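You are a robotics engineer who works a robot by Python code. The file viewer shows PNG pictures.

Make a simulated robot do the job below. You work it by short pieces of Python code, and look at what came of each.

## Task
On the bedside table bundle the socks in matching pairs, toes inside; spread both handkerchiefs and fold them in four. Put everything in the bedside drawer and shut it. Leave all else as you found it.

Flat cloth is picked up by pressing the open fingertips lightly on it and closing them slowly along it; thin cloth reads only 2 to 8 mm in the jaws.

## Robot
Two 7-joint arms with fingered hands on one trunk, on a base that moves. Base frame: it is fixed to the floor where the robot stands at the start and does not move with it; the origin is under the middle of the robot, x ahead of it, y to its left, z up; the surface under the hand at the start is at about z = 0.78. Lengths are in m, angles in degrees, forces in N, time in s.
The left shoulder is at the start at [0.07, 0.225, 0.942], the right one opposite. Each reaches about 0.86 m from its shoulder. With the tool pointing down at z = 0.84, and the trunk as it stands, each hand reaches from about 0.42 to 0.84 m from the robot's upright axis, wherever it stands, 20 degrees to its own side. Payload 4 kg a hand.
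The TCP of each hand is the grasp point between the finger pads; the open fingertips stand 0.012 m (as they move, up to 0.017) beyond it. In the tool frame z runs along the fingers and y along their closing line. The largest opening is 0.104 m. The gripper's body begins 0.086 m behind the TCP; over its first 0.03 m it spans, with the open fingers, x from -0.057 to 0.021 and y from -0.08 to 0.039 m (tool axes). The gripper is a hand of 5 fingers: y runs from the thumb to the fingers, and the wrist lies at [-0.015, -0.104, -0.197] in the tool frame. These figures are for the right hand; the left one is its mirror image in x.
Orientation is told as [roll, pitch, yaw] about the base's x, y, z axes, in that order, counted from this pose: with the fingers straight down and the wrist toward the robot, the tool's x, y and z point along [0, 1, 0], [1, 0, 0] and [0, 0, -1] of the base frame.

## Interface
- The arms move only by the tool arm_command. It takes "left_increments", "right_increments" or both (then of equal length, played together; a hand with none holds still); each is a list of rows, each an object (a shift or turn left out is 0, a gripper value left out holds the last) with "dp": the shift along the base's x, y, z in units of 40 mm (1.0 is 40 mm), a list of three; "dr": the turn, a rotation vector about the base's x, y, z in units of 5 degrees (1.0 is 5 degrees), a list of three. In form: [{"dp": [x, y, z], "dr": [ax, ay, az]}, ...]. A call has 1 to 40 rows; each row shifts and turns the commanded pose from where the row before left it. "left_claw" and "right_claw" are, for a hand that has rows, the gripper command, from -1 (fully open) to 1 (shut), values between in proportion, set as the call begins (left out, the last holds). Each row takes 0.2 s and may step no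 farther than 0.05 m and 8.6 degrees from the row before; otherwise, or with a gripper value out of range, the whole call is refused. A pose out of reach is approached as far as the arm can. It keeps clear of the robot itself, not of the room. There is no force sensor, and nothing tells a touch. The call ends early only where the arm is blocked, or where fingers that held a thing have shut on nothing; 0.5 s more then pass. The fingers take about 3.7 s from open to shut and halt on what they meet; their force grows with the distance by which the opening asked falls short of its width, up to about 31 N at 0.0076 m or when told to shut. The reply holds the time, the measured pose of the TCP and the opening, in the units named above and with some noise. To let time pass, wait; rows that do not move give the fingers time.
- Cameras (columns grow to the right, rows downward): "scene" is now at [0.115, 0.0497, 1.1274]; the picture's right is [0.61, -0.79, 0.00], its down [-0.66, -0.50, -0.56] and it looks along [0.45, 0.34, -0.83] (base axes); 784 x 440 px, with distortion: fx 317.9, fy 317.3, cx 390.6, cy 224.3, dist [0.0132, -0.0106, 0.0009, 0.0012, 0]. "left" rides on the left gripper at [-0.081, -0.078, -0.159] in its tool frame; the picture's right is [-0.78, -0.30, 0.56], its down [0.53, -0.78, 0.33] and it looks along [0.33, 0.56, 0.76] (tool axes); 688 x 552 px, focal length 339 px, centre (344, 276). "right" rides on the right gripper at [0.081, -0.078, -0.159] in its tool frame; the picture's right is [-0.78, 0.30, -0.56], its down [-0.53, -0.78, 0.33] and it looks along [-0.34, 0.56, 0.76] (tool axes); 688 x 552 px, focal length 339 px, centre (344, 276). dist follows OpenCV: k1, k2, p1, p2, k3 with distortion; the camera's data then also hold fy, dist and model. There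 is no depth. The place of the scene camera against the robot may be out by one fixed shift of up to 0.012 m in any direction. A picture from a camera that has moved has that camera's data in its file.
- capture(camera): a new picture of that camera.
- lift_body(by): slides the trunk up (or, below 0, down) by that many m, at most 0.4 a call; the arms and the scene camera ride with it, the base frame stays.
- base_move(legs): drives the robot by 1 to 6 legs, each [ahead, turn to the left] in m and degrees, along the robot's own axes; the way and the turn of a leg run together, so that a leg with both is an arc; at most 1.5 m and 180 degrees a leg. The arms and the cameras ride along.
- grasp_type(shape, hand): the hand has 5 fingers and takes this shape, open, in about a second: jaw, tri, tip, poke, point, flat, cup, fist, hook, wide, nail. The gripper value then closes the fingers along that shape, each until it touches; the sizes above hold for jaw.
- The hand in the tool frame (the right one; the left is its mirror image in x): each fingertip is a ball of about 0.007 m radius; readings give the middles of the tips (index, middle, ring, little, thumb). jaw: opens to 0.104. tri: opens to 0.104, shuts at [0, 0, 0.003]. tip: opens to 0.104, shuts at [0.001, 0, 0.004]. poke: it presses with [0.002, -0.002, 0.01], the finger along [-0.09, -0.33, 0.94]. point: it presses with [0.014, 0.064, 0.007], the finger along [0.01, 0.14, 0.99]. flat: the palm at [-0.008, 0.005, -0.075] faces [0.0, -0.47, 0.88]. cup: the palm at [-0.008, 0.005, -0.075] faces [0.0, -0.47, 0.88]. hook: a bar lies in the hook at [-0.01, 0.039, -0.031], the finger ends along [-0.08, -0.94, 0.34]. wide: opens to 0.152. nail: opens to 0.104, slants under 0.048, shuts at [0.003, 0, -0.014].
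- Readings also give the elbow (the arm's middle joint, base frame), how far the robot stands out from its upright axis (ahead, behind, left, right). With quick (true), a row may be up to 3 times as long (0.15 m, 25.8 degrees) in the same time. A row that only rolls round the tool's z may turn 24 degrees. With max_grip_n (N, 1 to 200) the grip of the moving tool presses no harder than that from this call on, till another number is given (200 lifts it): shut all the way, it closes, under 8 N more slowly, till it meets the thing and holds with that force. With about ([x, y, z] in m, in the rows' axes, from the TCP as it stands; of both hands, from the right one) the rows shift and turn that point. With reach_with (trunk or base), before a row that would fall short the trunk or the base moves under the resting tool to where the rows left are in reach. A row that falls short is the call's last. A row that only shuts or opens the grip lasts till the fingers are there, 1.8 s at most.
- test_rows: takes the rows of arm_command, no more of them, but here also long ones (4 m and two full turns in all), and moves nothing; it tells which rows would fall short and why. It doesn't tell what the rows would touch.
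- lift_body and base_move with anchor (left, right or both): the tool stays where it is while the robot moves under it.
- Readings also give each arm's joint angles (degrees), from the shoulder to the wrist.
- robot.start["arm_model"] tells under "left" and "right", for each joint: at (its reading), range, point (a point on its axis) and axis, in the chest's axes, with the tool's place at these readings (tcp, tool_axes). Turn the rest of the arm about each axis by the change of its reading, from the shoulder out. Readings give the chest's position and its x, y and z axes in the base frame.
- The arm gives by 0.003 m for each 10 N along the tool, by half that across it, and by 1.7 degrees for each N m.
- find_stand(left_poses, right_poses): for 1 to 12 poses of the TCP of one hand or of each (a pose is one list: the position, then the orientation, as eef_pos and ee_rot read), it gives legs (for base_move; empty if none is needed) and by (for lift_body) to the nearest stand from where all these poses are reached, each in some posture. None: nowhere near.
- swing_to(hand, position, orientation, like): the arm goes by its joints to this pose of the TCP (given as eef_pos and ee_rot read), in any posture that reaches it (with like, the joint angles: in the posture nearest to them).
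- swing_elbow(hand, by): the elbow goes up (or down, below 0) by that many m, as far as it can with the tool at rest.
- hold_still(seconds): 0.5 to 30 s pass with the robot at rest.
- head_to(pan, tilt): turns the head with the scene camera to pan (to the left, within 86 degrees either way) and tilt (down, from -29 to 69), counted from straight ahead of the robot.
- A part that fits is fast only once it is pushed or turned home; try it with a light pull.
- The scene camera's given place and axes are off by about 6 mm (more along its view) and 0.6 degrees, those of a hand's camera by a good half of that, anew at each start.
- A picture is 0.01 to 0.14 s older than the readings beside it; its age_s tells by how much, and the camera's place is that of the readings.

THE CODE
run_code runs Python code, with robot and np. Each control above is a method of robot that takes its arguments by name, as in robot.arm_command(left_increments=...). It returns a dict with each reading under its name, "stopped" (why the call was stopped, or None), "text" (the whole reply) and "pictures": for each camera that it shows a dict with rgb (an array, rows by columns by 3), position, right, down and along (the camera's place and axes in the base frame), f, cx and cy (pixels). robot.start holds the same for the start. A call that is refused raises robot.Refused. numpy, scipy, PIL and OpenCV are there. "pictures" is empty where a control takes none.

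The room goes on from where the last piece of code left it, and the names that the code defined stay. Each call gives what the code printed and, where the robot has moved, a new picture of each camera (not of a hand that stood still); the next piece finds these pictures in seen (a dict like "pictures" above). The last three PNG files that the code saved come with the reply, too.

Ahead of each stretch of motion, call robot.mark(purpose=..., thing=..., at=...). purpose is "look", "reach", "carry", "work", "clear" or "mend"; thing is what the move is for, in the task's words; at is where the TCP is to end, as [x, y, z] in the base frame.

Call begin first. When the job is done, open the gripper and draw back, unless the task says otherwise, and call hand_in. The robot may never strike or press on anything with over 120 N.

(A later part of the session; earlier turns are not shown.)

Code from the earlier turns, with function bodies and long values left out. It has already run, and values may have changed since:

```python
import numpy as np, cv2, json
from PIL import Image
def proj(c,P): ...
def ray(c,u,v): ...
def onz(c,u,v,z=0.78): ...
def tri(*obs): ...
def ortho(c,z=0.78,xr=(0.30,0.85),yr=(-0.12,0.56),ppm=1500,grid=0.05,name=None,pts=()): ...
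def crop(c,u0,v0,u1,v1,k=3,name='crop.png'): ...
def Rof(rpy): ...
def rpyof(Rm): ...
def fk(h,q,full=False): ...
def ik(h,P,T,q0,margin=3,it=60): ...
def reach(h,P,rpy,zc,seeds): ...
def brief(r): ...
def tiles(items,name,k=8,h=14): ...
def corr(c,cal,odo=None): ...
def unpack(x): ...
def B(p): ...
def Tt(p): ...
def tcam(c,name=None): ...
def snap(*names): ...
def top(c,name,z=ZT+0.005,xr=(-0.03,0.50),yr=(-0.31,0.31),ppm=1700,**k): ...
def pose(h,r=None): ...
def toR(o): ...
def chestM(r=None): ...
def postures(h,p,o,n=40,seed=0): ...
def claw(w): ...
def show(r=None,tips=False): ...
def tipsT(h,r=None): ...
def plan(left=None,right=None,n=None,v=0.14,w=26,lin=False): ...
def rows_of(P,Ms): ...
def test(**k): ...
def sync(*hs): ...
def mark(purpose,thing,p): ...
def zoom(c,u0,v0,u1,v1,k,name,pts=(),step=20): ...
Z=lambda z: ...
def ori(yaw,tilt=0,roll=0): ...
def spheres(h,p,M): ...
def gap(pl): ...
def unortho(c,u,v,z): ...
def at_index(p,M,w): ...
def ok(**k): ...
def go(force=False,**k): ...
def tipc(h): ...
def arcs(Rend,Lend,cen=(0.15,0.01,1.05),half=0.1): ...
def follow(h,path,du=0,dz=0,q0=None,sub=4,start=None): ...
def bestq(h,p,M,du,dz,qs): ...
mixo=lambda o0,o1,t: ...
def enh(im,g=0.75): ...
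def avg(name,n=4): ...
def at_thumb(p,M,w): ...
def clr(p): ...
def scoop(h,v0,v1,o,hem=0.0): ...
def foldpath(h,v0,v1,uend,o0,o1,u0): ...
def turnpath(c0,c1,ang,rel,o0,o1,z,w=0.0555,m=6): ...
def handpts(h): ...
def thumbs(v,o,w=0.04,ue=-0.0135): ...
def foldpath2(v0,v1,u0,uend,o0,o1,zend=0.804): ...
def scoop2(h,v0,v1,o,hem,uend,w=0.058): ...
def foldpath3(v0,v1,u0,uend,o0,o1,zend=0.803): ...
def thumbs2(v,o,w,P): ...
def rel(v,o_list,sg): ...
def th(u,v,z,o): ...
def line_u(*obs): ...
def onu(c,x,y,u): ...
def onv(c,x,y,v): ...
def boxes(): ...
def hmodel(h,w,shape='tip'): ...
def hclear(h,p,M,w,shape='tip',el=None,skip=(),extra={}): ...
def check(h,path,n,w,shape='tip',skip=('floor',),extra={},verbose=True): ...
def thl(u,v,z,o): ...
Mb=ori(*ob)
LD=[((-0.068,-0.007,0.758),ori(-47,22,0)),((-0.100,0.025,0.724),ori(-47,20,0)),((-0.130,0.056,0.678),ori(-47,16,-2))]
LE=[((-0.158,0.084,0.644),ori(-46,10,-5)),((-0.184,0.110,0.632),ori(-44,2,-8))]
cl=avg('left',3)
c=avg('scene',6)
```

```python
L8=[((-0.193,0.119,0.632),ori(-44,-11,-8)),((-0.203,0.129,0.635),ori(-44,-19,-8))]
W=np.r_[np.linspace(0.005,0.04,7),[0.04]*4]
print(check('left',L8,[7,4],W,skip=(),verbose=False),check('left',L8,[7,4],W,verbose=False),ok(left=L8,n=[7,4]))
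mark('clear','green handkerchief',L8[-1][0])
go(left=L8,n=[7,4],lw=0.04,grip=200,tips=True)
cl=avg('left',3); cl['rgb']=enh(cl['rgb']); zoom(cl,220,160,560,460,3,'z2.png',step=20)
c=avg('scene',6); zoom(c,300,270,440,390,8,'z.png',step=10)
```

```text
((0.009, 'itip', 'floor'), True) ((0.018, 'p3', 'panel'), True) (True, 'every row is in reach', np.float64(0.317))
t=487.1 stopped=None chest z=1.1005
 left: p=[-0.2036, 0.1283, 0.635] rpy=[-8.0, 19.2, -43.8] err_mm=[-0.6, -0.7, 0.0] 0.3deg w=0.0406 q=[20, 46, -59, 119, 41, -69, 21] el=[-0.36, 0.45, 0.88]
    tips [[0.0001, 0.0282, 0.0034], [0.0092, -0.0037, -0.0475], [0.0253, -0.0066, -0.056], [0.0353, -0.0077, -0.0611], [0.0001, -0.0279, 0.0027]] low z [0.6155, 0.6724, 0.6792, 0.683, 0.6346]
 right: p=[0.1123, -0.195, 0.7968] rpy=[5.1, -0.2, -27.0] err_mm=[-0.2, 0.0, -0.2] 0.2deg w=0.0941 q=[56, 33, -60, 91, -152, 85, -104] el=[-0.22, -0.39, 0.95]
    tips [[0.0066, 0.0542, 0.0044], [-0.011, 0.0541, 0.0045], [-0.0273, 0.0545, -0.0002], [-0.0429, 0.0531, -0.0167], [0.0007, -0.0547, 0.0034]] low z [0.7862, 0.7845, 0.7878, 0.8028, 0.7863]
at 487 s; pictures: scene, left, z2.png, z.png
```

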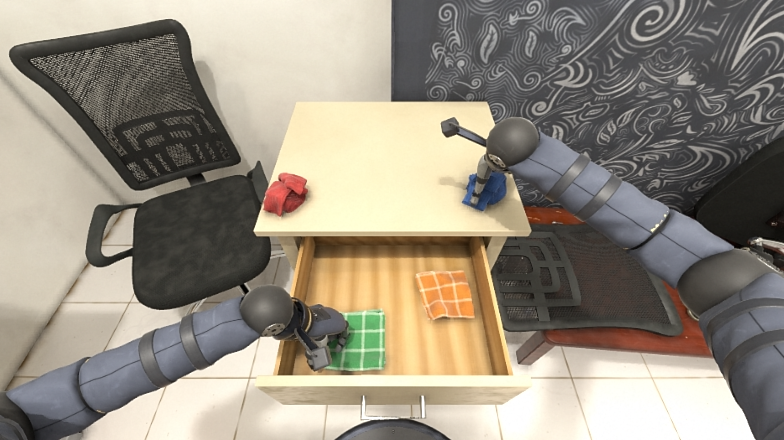

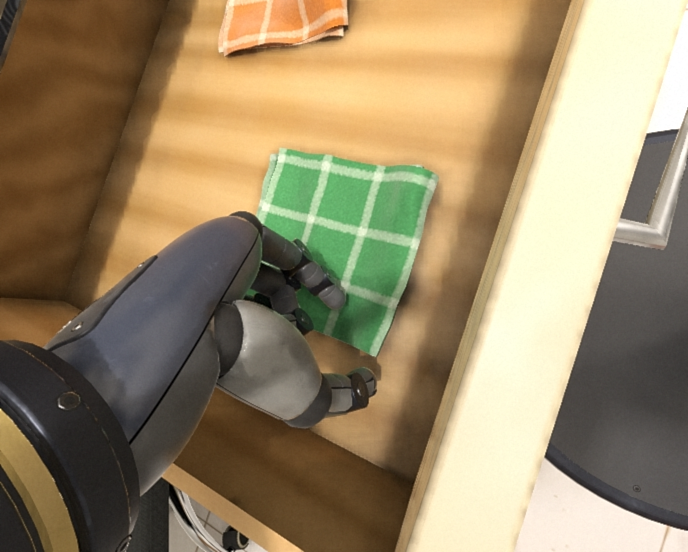

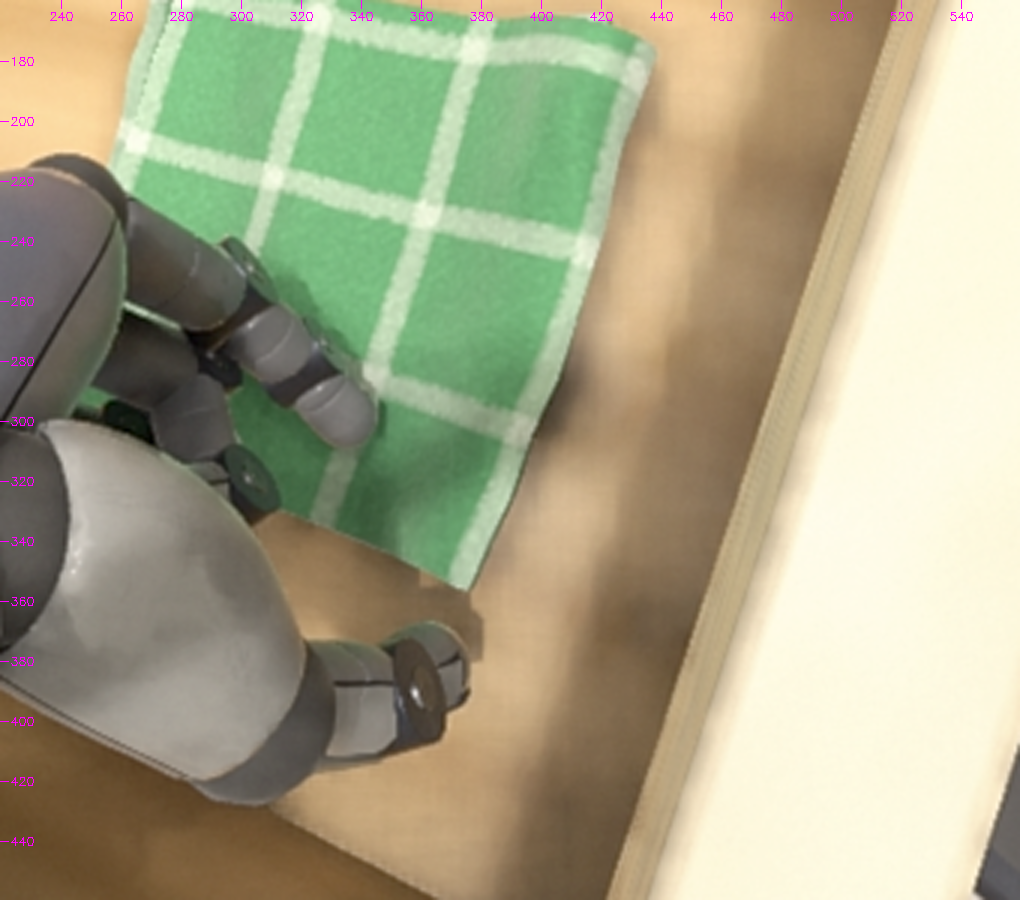

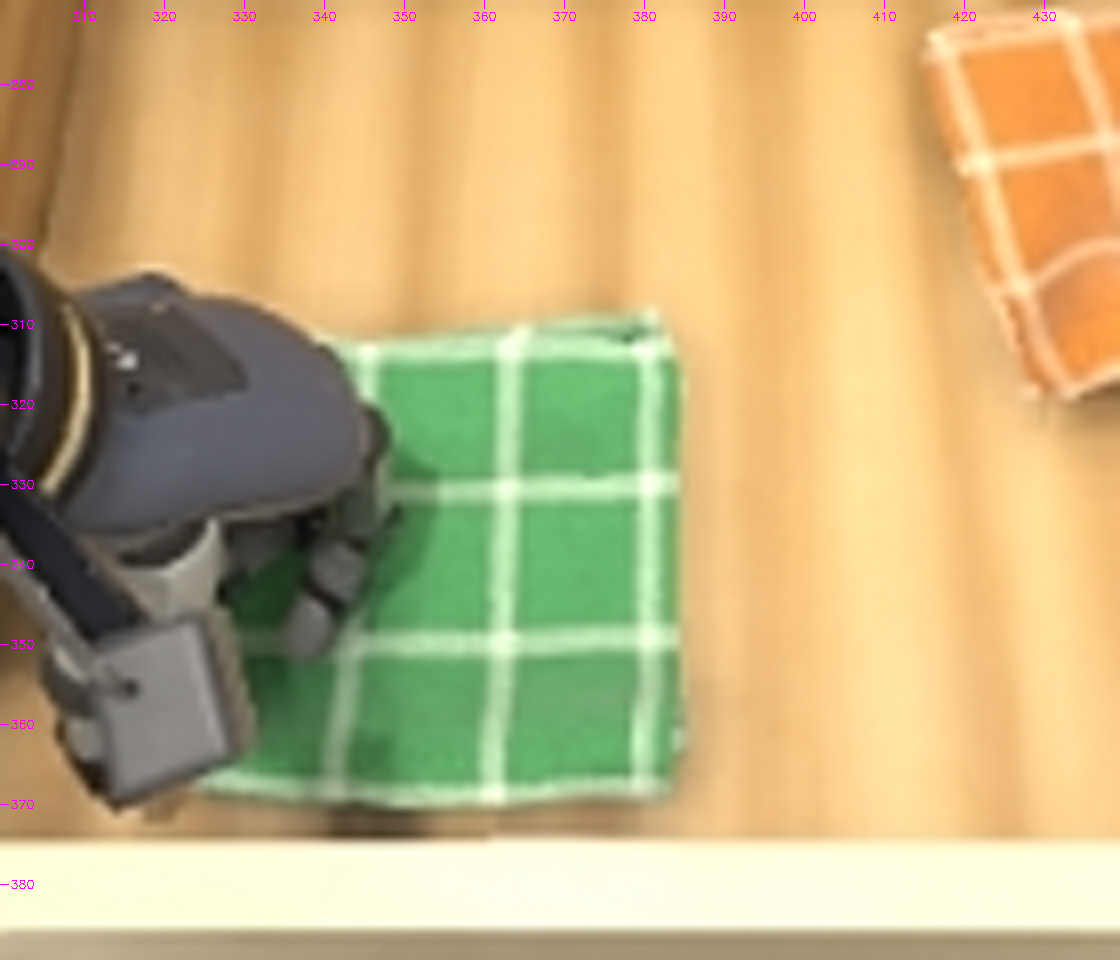

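```python
osl=(-36,0.5,-13)
S1=[((-0.185,0.105,0.645),ori(-40,-9,-11)),((-0.158,0.080,0.636),ori(*osl)),((-0.157,0.079,0.616),ori(*osl))]
S2=[((-0.062,0.104,0.616),ori(-36,0.5,-9))]
print(check('left',S1+S2,[3,4,4,8],0.04,verbose=False),ok(left=S1+S2,n=[3,4,4,8]))
cr=avg('right',3); cr['rgb']=enh(cr['rgb'],0.8); zoom(cr,230,215,450,485,4,'z2.png',step=20)
```

```text
((0.013, 'cam', 'panel'), True) (True, 'every row is in reach', np.float64(0.277))
at 487 s; pictures: scene, z2.png
```

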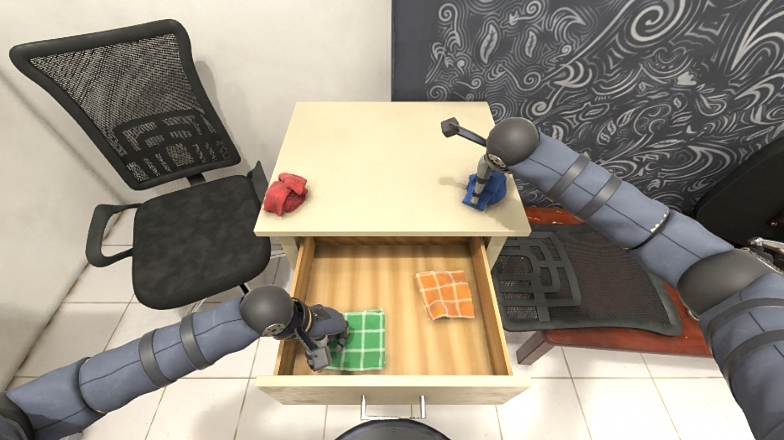

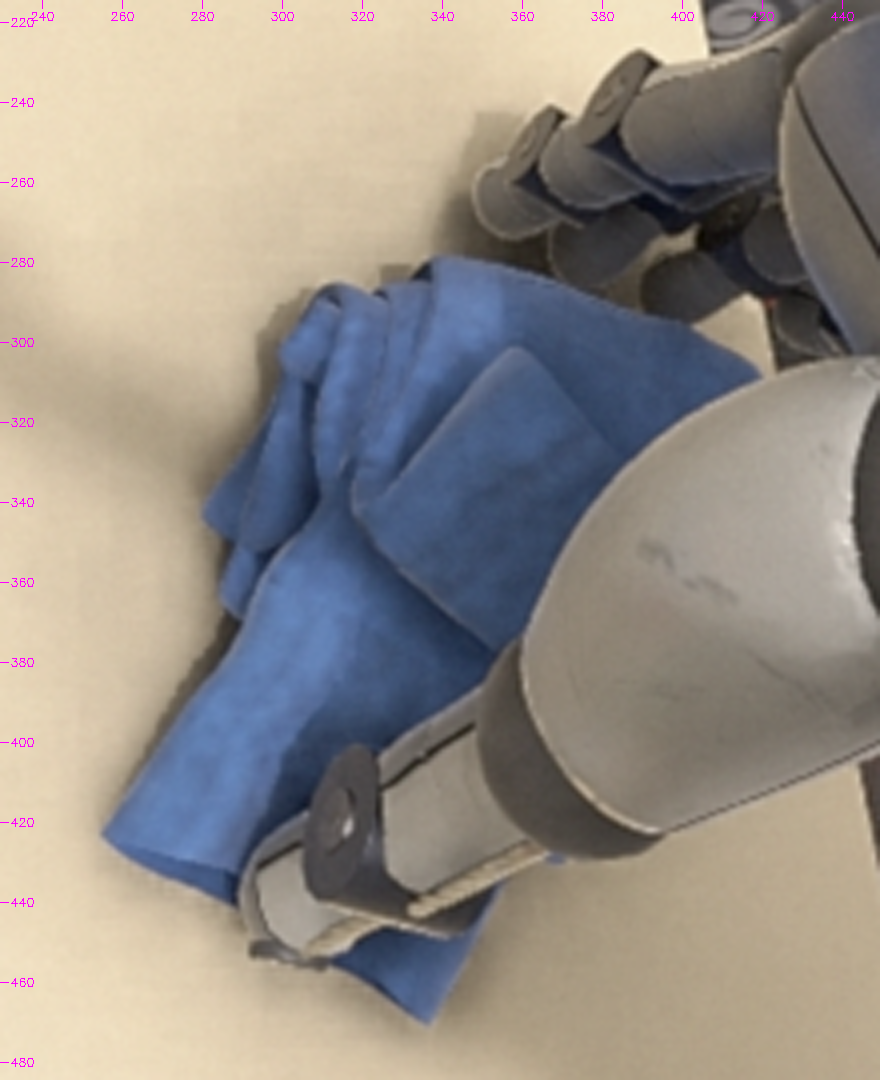

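```python
mark('carry','green handkerchief',S2[-1][0])
go(left=S1,right=[(None,None)]*3,n=[4,4,4],rw=0.032,grip=8,tips=True)
go(left=S2,n=[8])
cr=avg('right',3); cr['rgb']=enh(cr['rgb'],0.8); zoom(cr,230,215,450,485,4,'z2.png',step=20)
c=avg('scene',6); zoom(c,300,240,440,360,8,'z.png',step=10)
```

```text
t=489.7 stopped=None chest z=1.1006
 left: p=[-0.1569, 0.0783, 0.6175] rpy=[-12.9, -0.4, -36.1] err_mm=[0.1, -0.7, 1.5] 0.2deg w=0.0406 q=[12, 43, -54, 113, 31, -45, 25] el=[-0.39, 0.43, 0.85]
    tips [[0.0001, 0.0282, 0.0034], [0.0092, -0.0037, -0.0475], [0.0253, -0.0066, -0.056], [0.0353, -0.0077, -0.0611], [0.0001, -0.0279, 0.0027]] low z [0.6074, 0.6547, 0.6594, 0.6621, 0.6077]
 right: p=[0.1122, -0.1951, 0.797] rpy=[5.1, -0.2, -27.0] err_mm=[-0.3, -0.1, 0.0] 0.2deg w=0.0329 q=[56, 33, -60, 91, -152, 85, -104] el=[-0.22, -0.39, 0.95]
    tips [[0.0063, 0.0236, 0.0042], [-0.0106, 0.0228, 0.0044], [-0.0268, 0.0233, 0.0012], [-0.0423, 0.0251, -0.0121], [-0.0001, -0.0232, 0.003]] low z [0.7865, 0.7848, 0.7865, 0.7984, 0.7869]
t=491.7 stopped=None chest z=1.1005
 left: p=[-0.0628, 0.1033, 0.6176] rpy=[-9.2, -0.3, -35.9] err_mm=[-0.8, -0.7, 1.6] 0.3deg w=0.0399 q=[24, 40, -55, 100, 42, -45, 15] el=[-0.34, 0.42, 0.86]
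 right: p=[0.1121, -0.1951, 0.7971] rpy=[5.1, -0.2, -27.0] err_mm=[-0.4, -0.1, 0.1] 0.2deg w=0.0325 q=[56, 33, -60, 91, -152, 85, -104] el=[-0.22, -0.39, 0.95]
at 493 s; pictures: scene, right, left, z2.png, z.png
```

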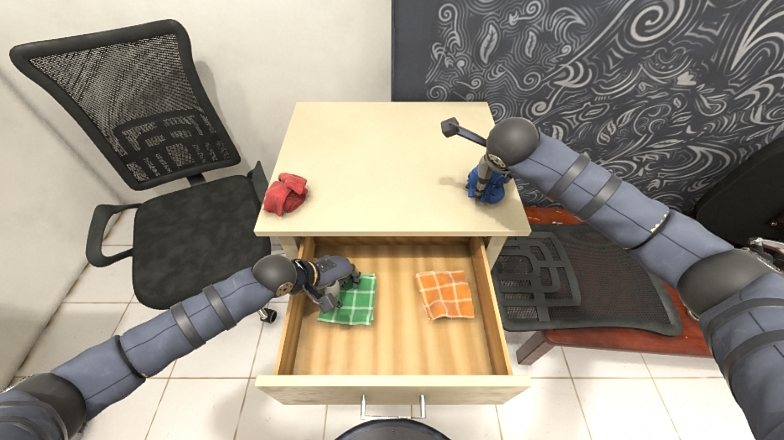

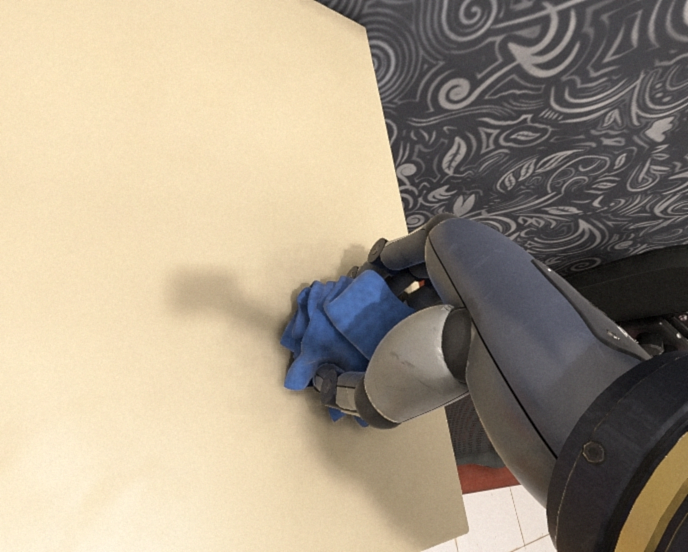

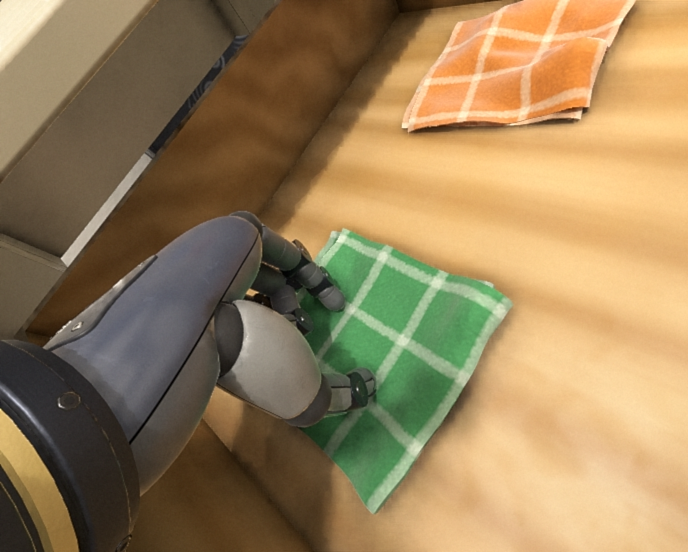

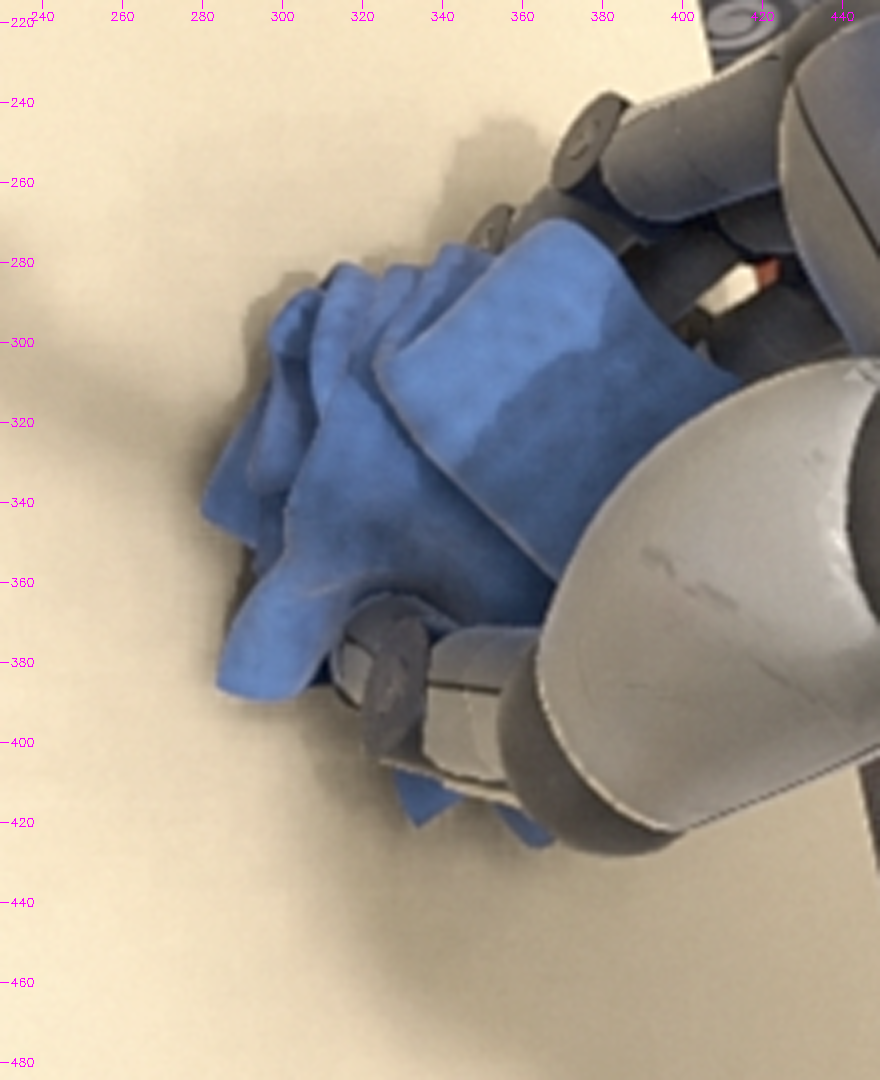

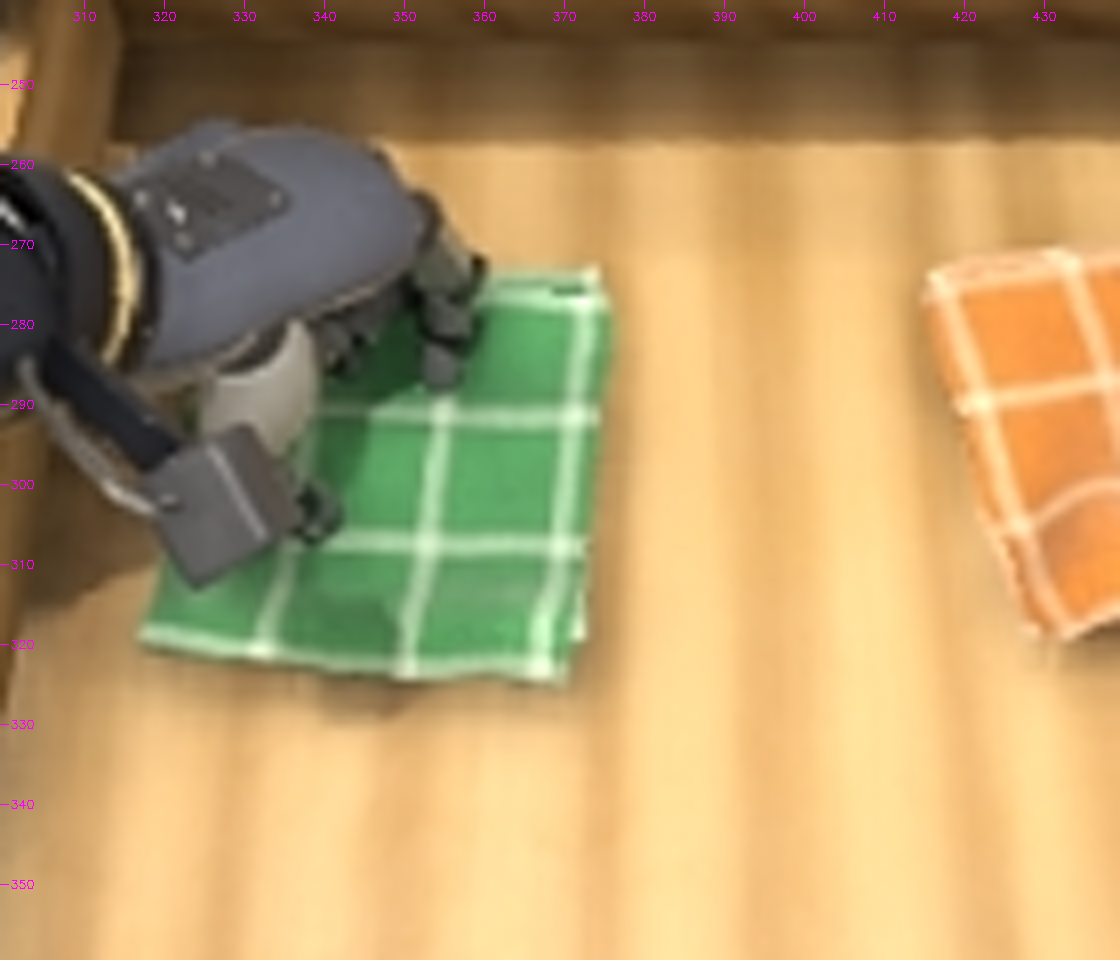

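```python
LX=[((-0.068,0.106,0.645),ori(-35,2,-10)),((-0.095,0.12,0.725),ori(-32,8,-12)),((-0.065,0.18,0.845),ori(-28,8,-10)),((0.06,0.235,0.895),ori(-25,0,-5))]
RC=[((0.112,-0.195,0.812),Mb),((0.105,-0.192,0.85),ori(-25,0,6)),((0.04,-0.172,0.875),ori(-10,0,11)),((-0.09,-0.135,0.855),ori(20,0,14))]
n=[3,4,5,7]
print(ok(left=LX,right=RC,n=n),check('left',LX,n,0.04,verbose=False),check('right',RC,n,0.032,'jaw',verbose=False))
mark('carry','blue socks',(-0.19,-0.11,0.628))
try: go(left=LX,right=RC,n=n,tips=True)
except RuntimeError as e: print(e)
cr=avg('right',3); cr['rgb']=enh(cr['rgb'],0.8); zoom(cr,230,215,450,485,4,'z2.png',step=20)
c=avg('scene',6); zoom(c,410,190,550,330,8,'z.png',step=10)
```

```text
(True, 'every row is in reach', np.float64(0.251)) ((0.018, 'palm', 'slab'), True) ((0.008, 'mtip', 'slab'), True)
t=497.6 stopped=None chest z=1.1006
 left: p=[0.0598, 0.2338, 0.8957] rpy=[-5.2, -0.2, -25.2] err_mm=[-0.2, -1.2, 0.7] 0.4deg w=0.0403 q=[53, 50, -41, 100, 67, -75, 13] el=[-0.26, 0.47, 0.98]
    tips [[-0.0004, 0.028, 0.0043], [0.0092, -0.0037, -0.0475], [0.0253, -0.0066, -0.056], [0.0353, -0.0077, -0.0611], [0.0001, -0.0279, 0.0027]] low z [0.8846, 0.9352, 0.9422, 0.9463, 0.8859]
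 right: p=[-0.0908, -0.1354, 0.8547] rpy=[14.0, -0.1, 20.0] err_mm=[-0.8, -0.4, -0.3] 0.1deg w=0.0325 q=[46, 57, -52, 132, -126, 69, -129] el=[-0.31, -0.5, 0.98]
    tips [[0.0063, 0.0236, 0.0042], [-0.0106, 0.0228, 0.0044], [-0.0268, 0.0233, 0.0012], [-0.0423, 0.0251, -0.0121], [-0.0001, -0.0232, 0.003]] low z [0.8452, 0.8409, 0.8401, 0.8493, 0.8447]
at 498 s; pictures: scene, right, left, z2.png, z.png
```

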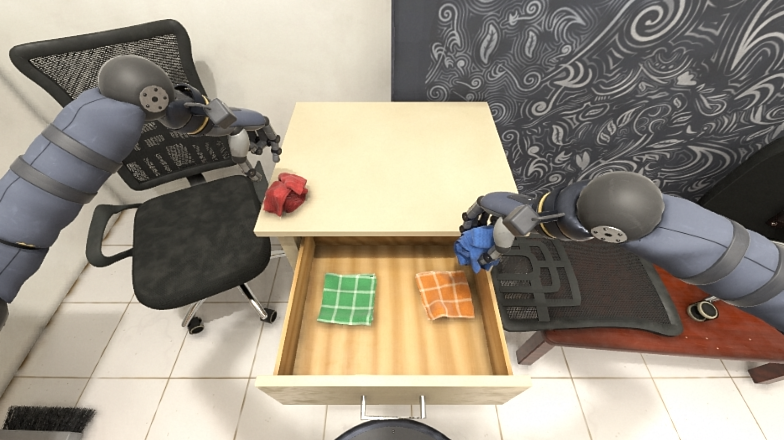

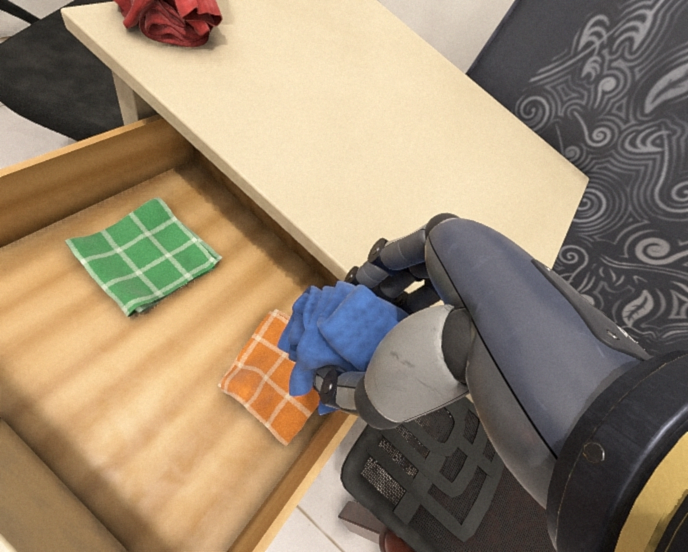

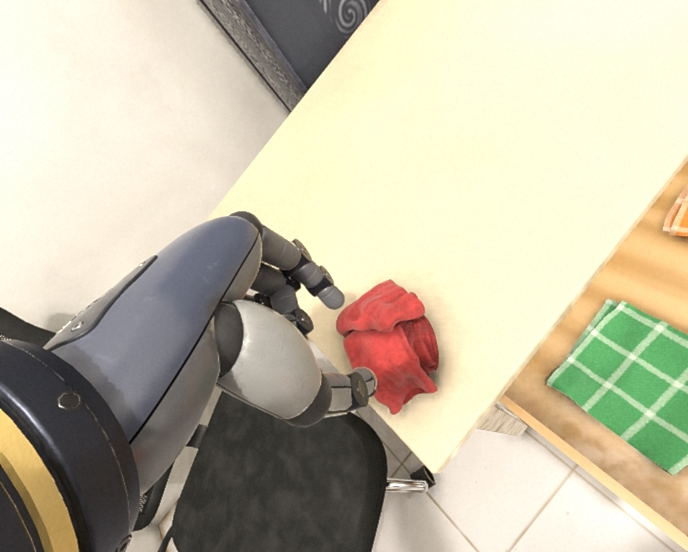

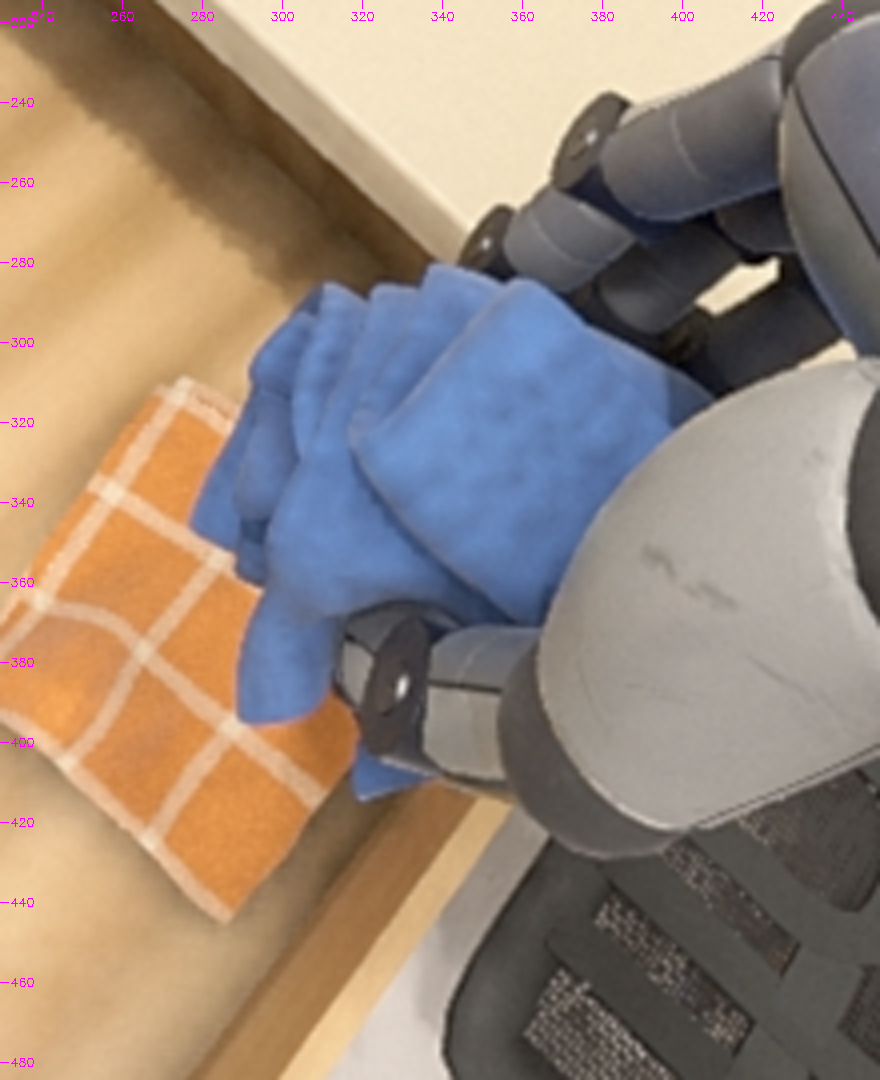

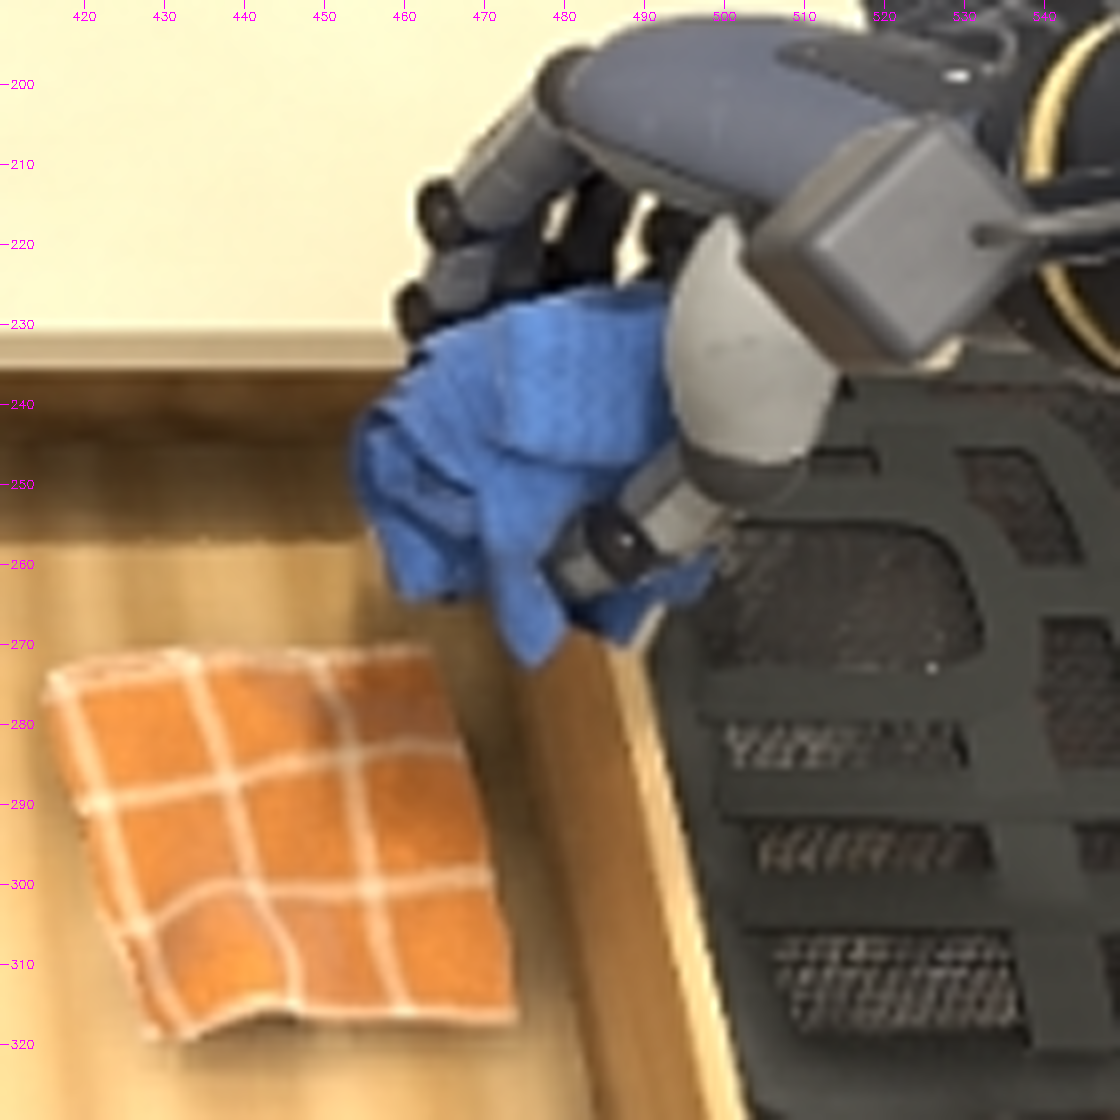

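```python
cl=avg('left',4)
a=top(cl,None,z=0.795,xr=(0.01,0.18),yr=(0.15,0.31),ppm=3500,grid=0.02); b=top(c,None,z=0.795,xr=(0.01,0.18),yr=(0.15,0.31),ppm=3500,grid=0.02)
Image.fromarray(np.hstack([a,b])).save('t.png'); print(cl['position'])
for op,pp in (((40,-2,9),(-0.188,-0.105,0.626)),((45,-3,9),(-0.188,-0.10,0.626)),((35,-3,10),(-0.186,-0.105,0.626))):
    pp=np.array(pp); Mp=ori(*op)
    RP=[((-0.15,-0.115,0.77),ori(32,0,12)),(pp+[0.004,0,0.06],Mp),(pp,Mp)]
    print(op,check('right',RP,[5,4,5],0.032,'jaw',verbose=False),ok(right=RP,n=[5,4,5])[:2],hclear('right',pp,Mp,0.08,'jaw',skip=('floor',)),hclear('right',pp,Mp,0.08,'jaw'),hclear('right',pp+[0.005,0,0.07],Mp,0.08,'jaw'))
```

```text
[-0.04298077  0.20615663  1.06227968]
(40, -2, 9) ((0.016, 'p3', 'panel'), True) (True, 'every row is in reach') (0.016, 'p3', 'panel') (0.006, 'mtip', 'floor') (0.034, 'tmcp', 'panel')
(45, -3, 9) ((0.022, 'cam', 'panel'), True) (True, 'every row is in reach') (0.022, 'cam', 'panel') (0.005, 'mtip', 'floor') (0.038, 'tip_', 'panel')
(35, -3, 10) ((0.016, 'p3', 'panel'), True) (True, 'every row is in reach') (0.016, 'p3', 'panel') (0.005, 'mtip', 'floor') (0.034, 'tip_', 'panel')
at 498 s; pictures: scene, t.png
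```

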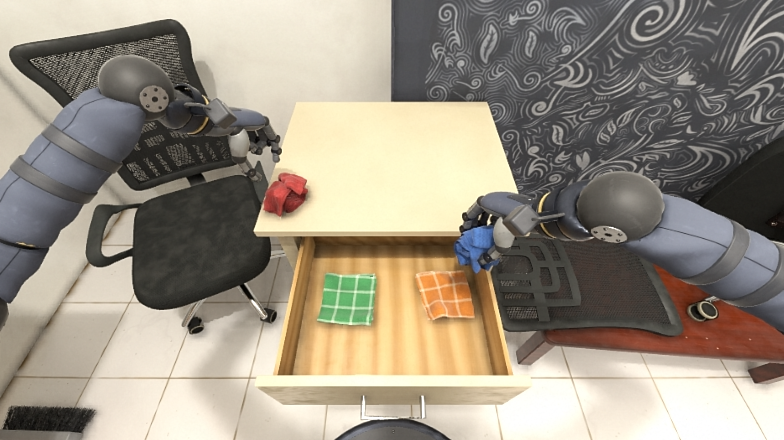

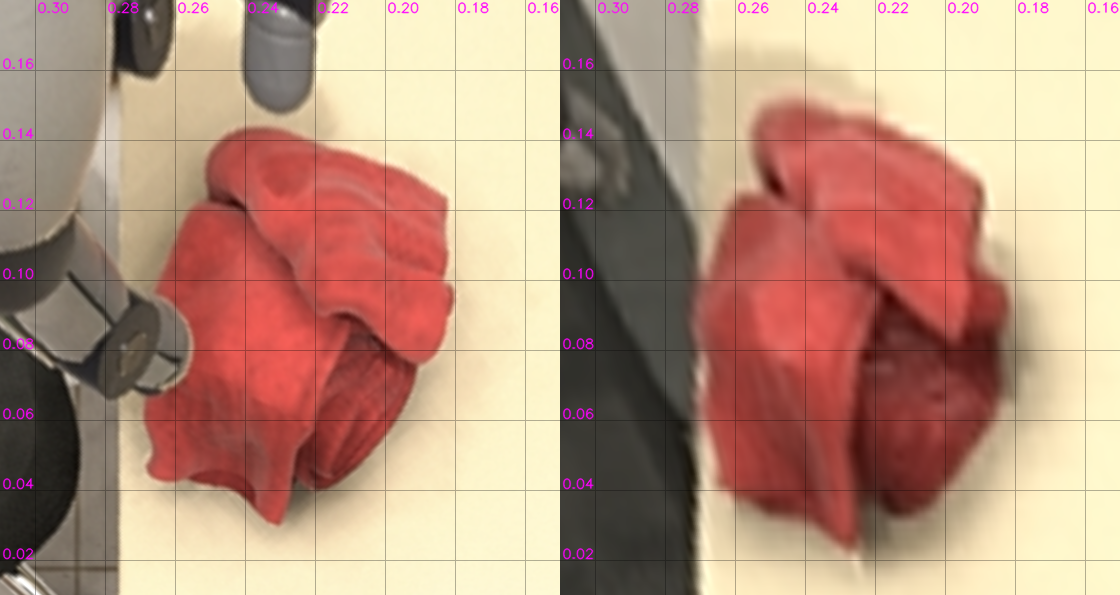

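```python
ST=robot.grasp_type(shape='jaw',hand='left')
op=(42,-2,9); Mp=ori(*op); pp=np.array([-0.188,-0.103,0.626])
RP=[((-0.15,-0.115,0.77),ori(32,0,12)),(pp+[0.004,0,0.06],Mp),(pp,Mp)]
Mr=ori(-20,0,-3); pr=np.array([0.086,0.2245,0.796])
LP=[(pr+[-0.006,0.002,0.075],ori(-21,0,-4)),(pr+[0,0,0.035],Mr),(pr,Mr)]
print(ok(left=LP,right=RP,n=[5,4,5]))
go(left=LP,right=RP,n=[5,4,5],lw=0.104,tips=True)
cl=avg('left',3); zoom(cl,240,215,460,485,4,'z2.png',step=20)
c=avg('scene',6); zoom(c,390,280,520,385,8,'z.png',step=10)
```

```text
(True, 'every row is in reach', np.float64(0.301))
t=502.2 stopped=None chest z=1.1007
 left: p=[0.0854, 0.2231, 0.7964] rpy=[-3.2, -0.2, -20.1] err_mm=[-0.6, -1.4, 0.4] 0.3deg w=0.0963 q=[46, 45, -45, 94, 54, -65, 17] el=[-0.27, 0.44, 0.94]
    tips [[-0.0064, 0.0549, 0.004], [0.0112, 0.0592, 0.0043], [0.0276, 0.0594, 0.0], [0.0431, 0.0564, -0.0191], [0.001, -0.0592, 0.0012]] low z [0.786, 0.7847, 0.7881, 0.8063, 0.7879]
 right: p=[-0.188, -0.1027, 0.6275] rpy=[9.0, 1.8, 42.0] err_mm=[0.0, 0.3, 1.5] 0.2deg w=0.0329 q=[24, 51, -71, 119, -152, 44, -148] el=[-0.37, -0.47, 0.9]
    tips [[0.0063, 0.0236, 0.0042], [-0.0114, 0.0215, 0.0034], [-0.027, 0.0239, 0.0], [-0.0423, 0.0251, -0.0121], [-0.0001, -0.0232, 0.003]] low z [0.6166, 0.6147, 0.6155, 0.625, 0.6183]
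at 503 s; pictures: scene, right, left, z2.png, z.png
```

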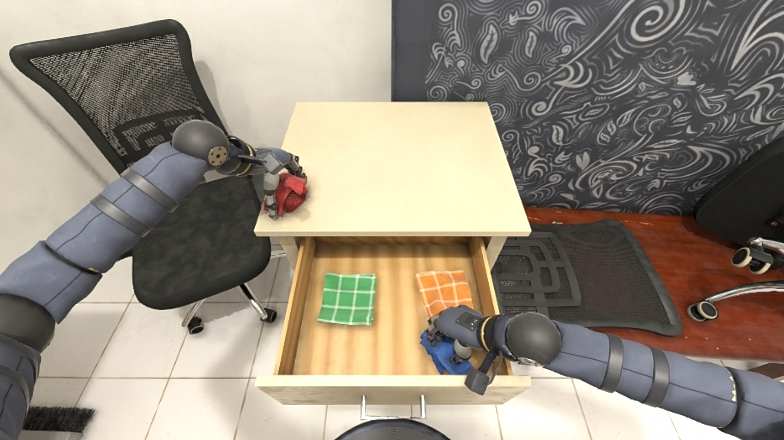

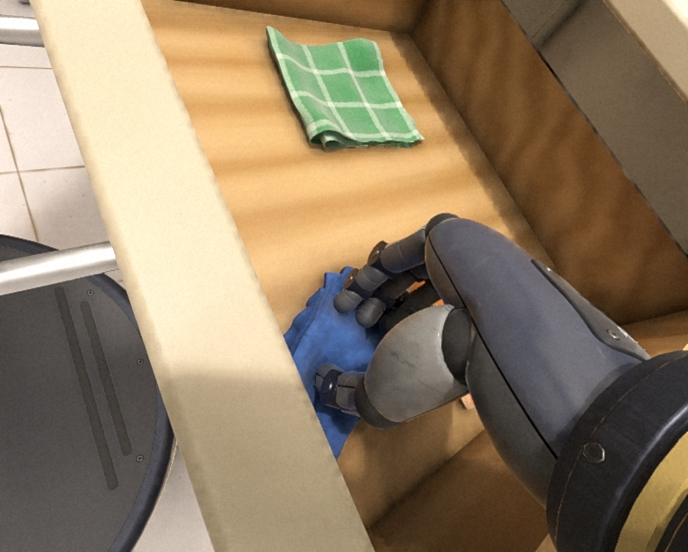

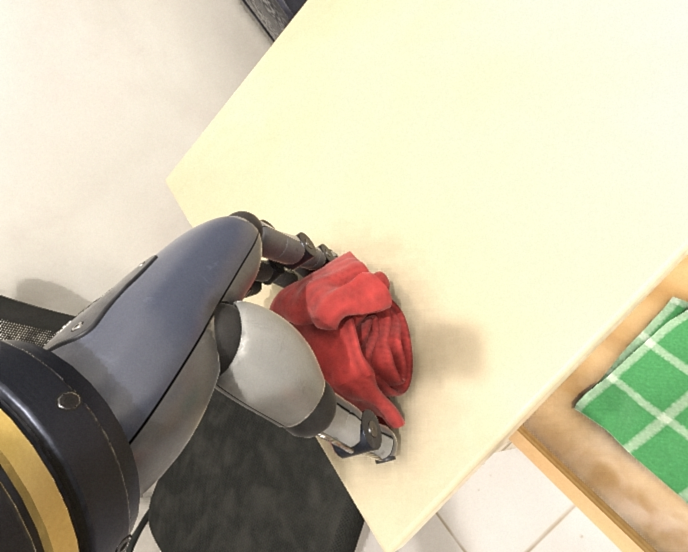

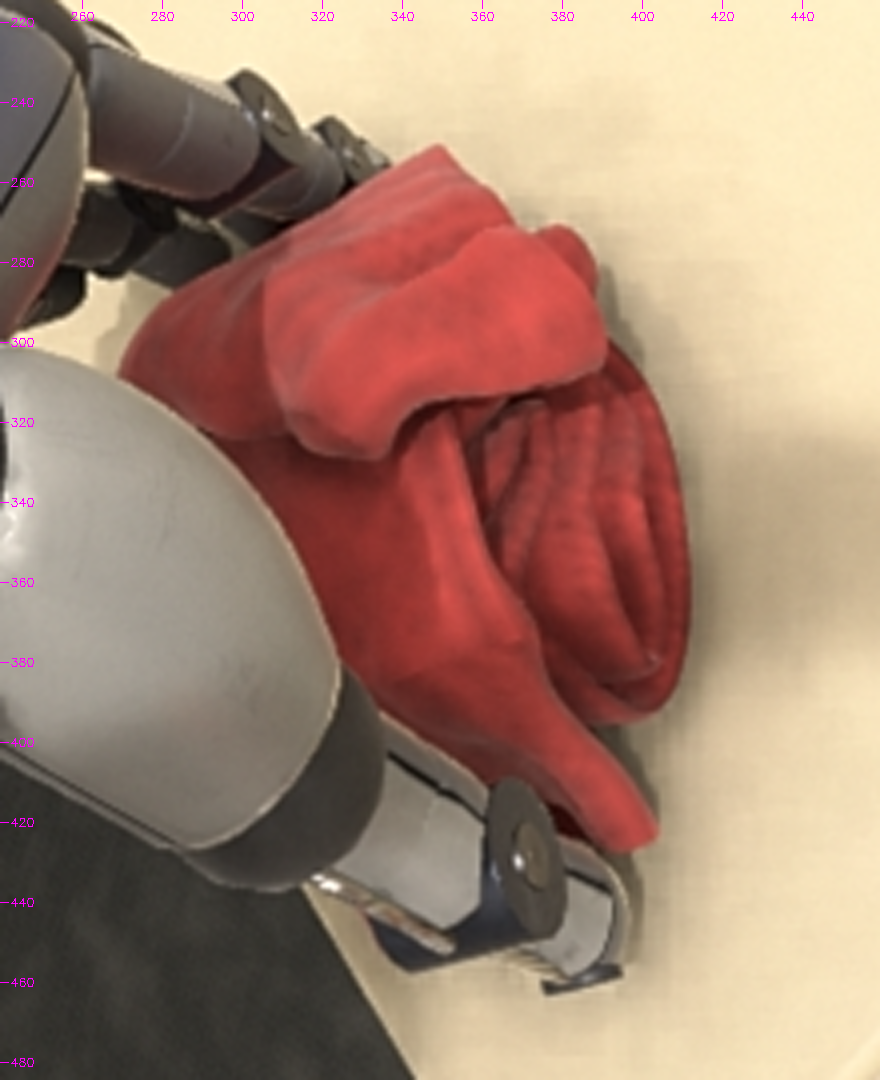

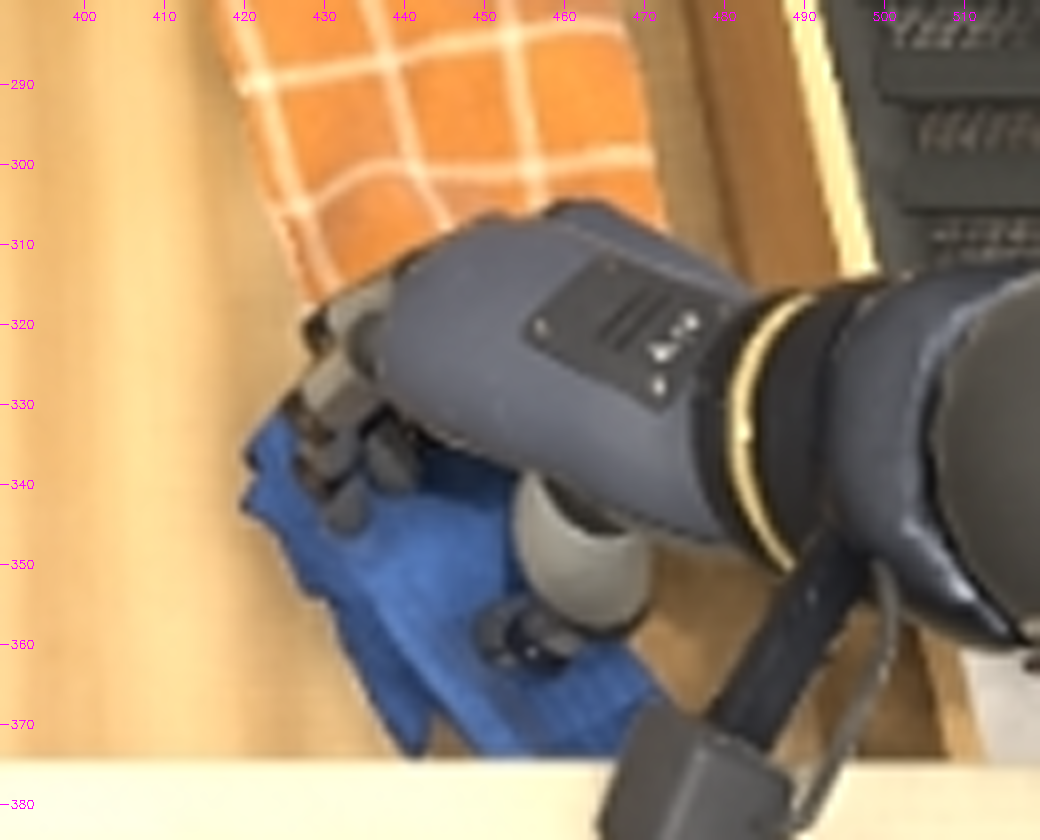

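```python
mark('mend','blue socks',(-0.165,-0.115,0.72))
RU=[(pp+[0.003,0,0.03],Mp),((-0.15,-0.125,0.73),ori(30,-2,14))]
print(check('right',RU,[3,5],0.032,'jaw',verbose=False))
try: go(right=RU,n=[3,5],tips=True)
except RuntimeError as e: print(e)
cr=avg('right',4); cr['rgb']=enh(cr['rgb'],0.7); zoom(cr,170,300,400,520,5,'z2.png',step=20)
c=avg('scene',6); c['rgb']=enh(c['rgb'],0.8); zoom(c,390,290,500,385,10,'z.png',step=10)
```

```text
((0.022, 'p3', 'panel'), True)
t=505.4 stopped=None chest z=1.1006
 left: p=[0.0857, 0.2232, 0.7964] rpy=[-3.2, -0.2, -20.1] err_mm=[-0.3, -1.3, 0.4] 0.3deg w=0.0963 q=[46, 45, -45, 94, 54, -65, 17] el=[-0.27, 0.44, 0.94]
    tips [[-0.0064, 0.0549, 0.004], [0.0112, 0.0592, 0.0043], [0.0276, 0.0594, 0.0], [0.0431, 0.0564, -0.0191], [0.001, -0.0592, 0.0012]] low z [0.786, 0.7847, 0.7881, 0.8063, 0.7879]
 right: p=[-0.15, -0.1258, 0.7299] rpy=[13.9, 2.2, 30.1] err_mm=[0.0, -0.8, -0.1] 0.2deg w=0.0318 q=[31, 58, -62, 129, -139, 53, -138] el=[-0.35, -0.5, 0.94]
    tips [[0.0063, 0.0236, 0.0042], [-0.01, 0.0231, 0.0038], [-0.027, 0.0239, 0.0], [-0.0423, 0.0251, -0.0121], [-0.0001, -0.0232, 0.003]] low z [0.7194, 0.7159, 0.7155, 0.7235, 0.7209]
at 507 s; pictures: scene, right, z2.png, z.png
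```

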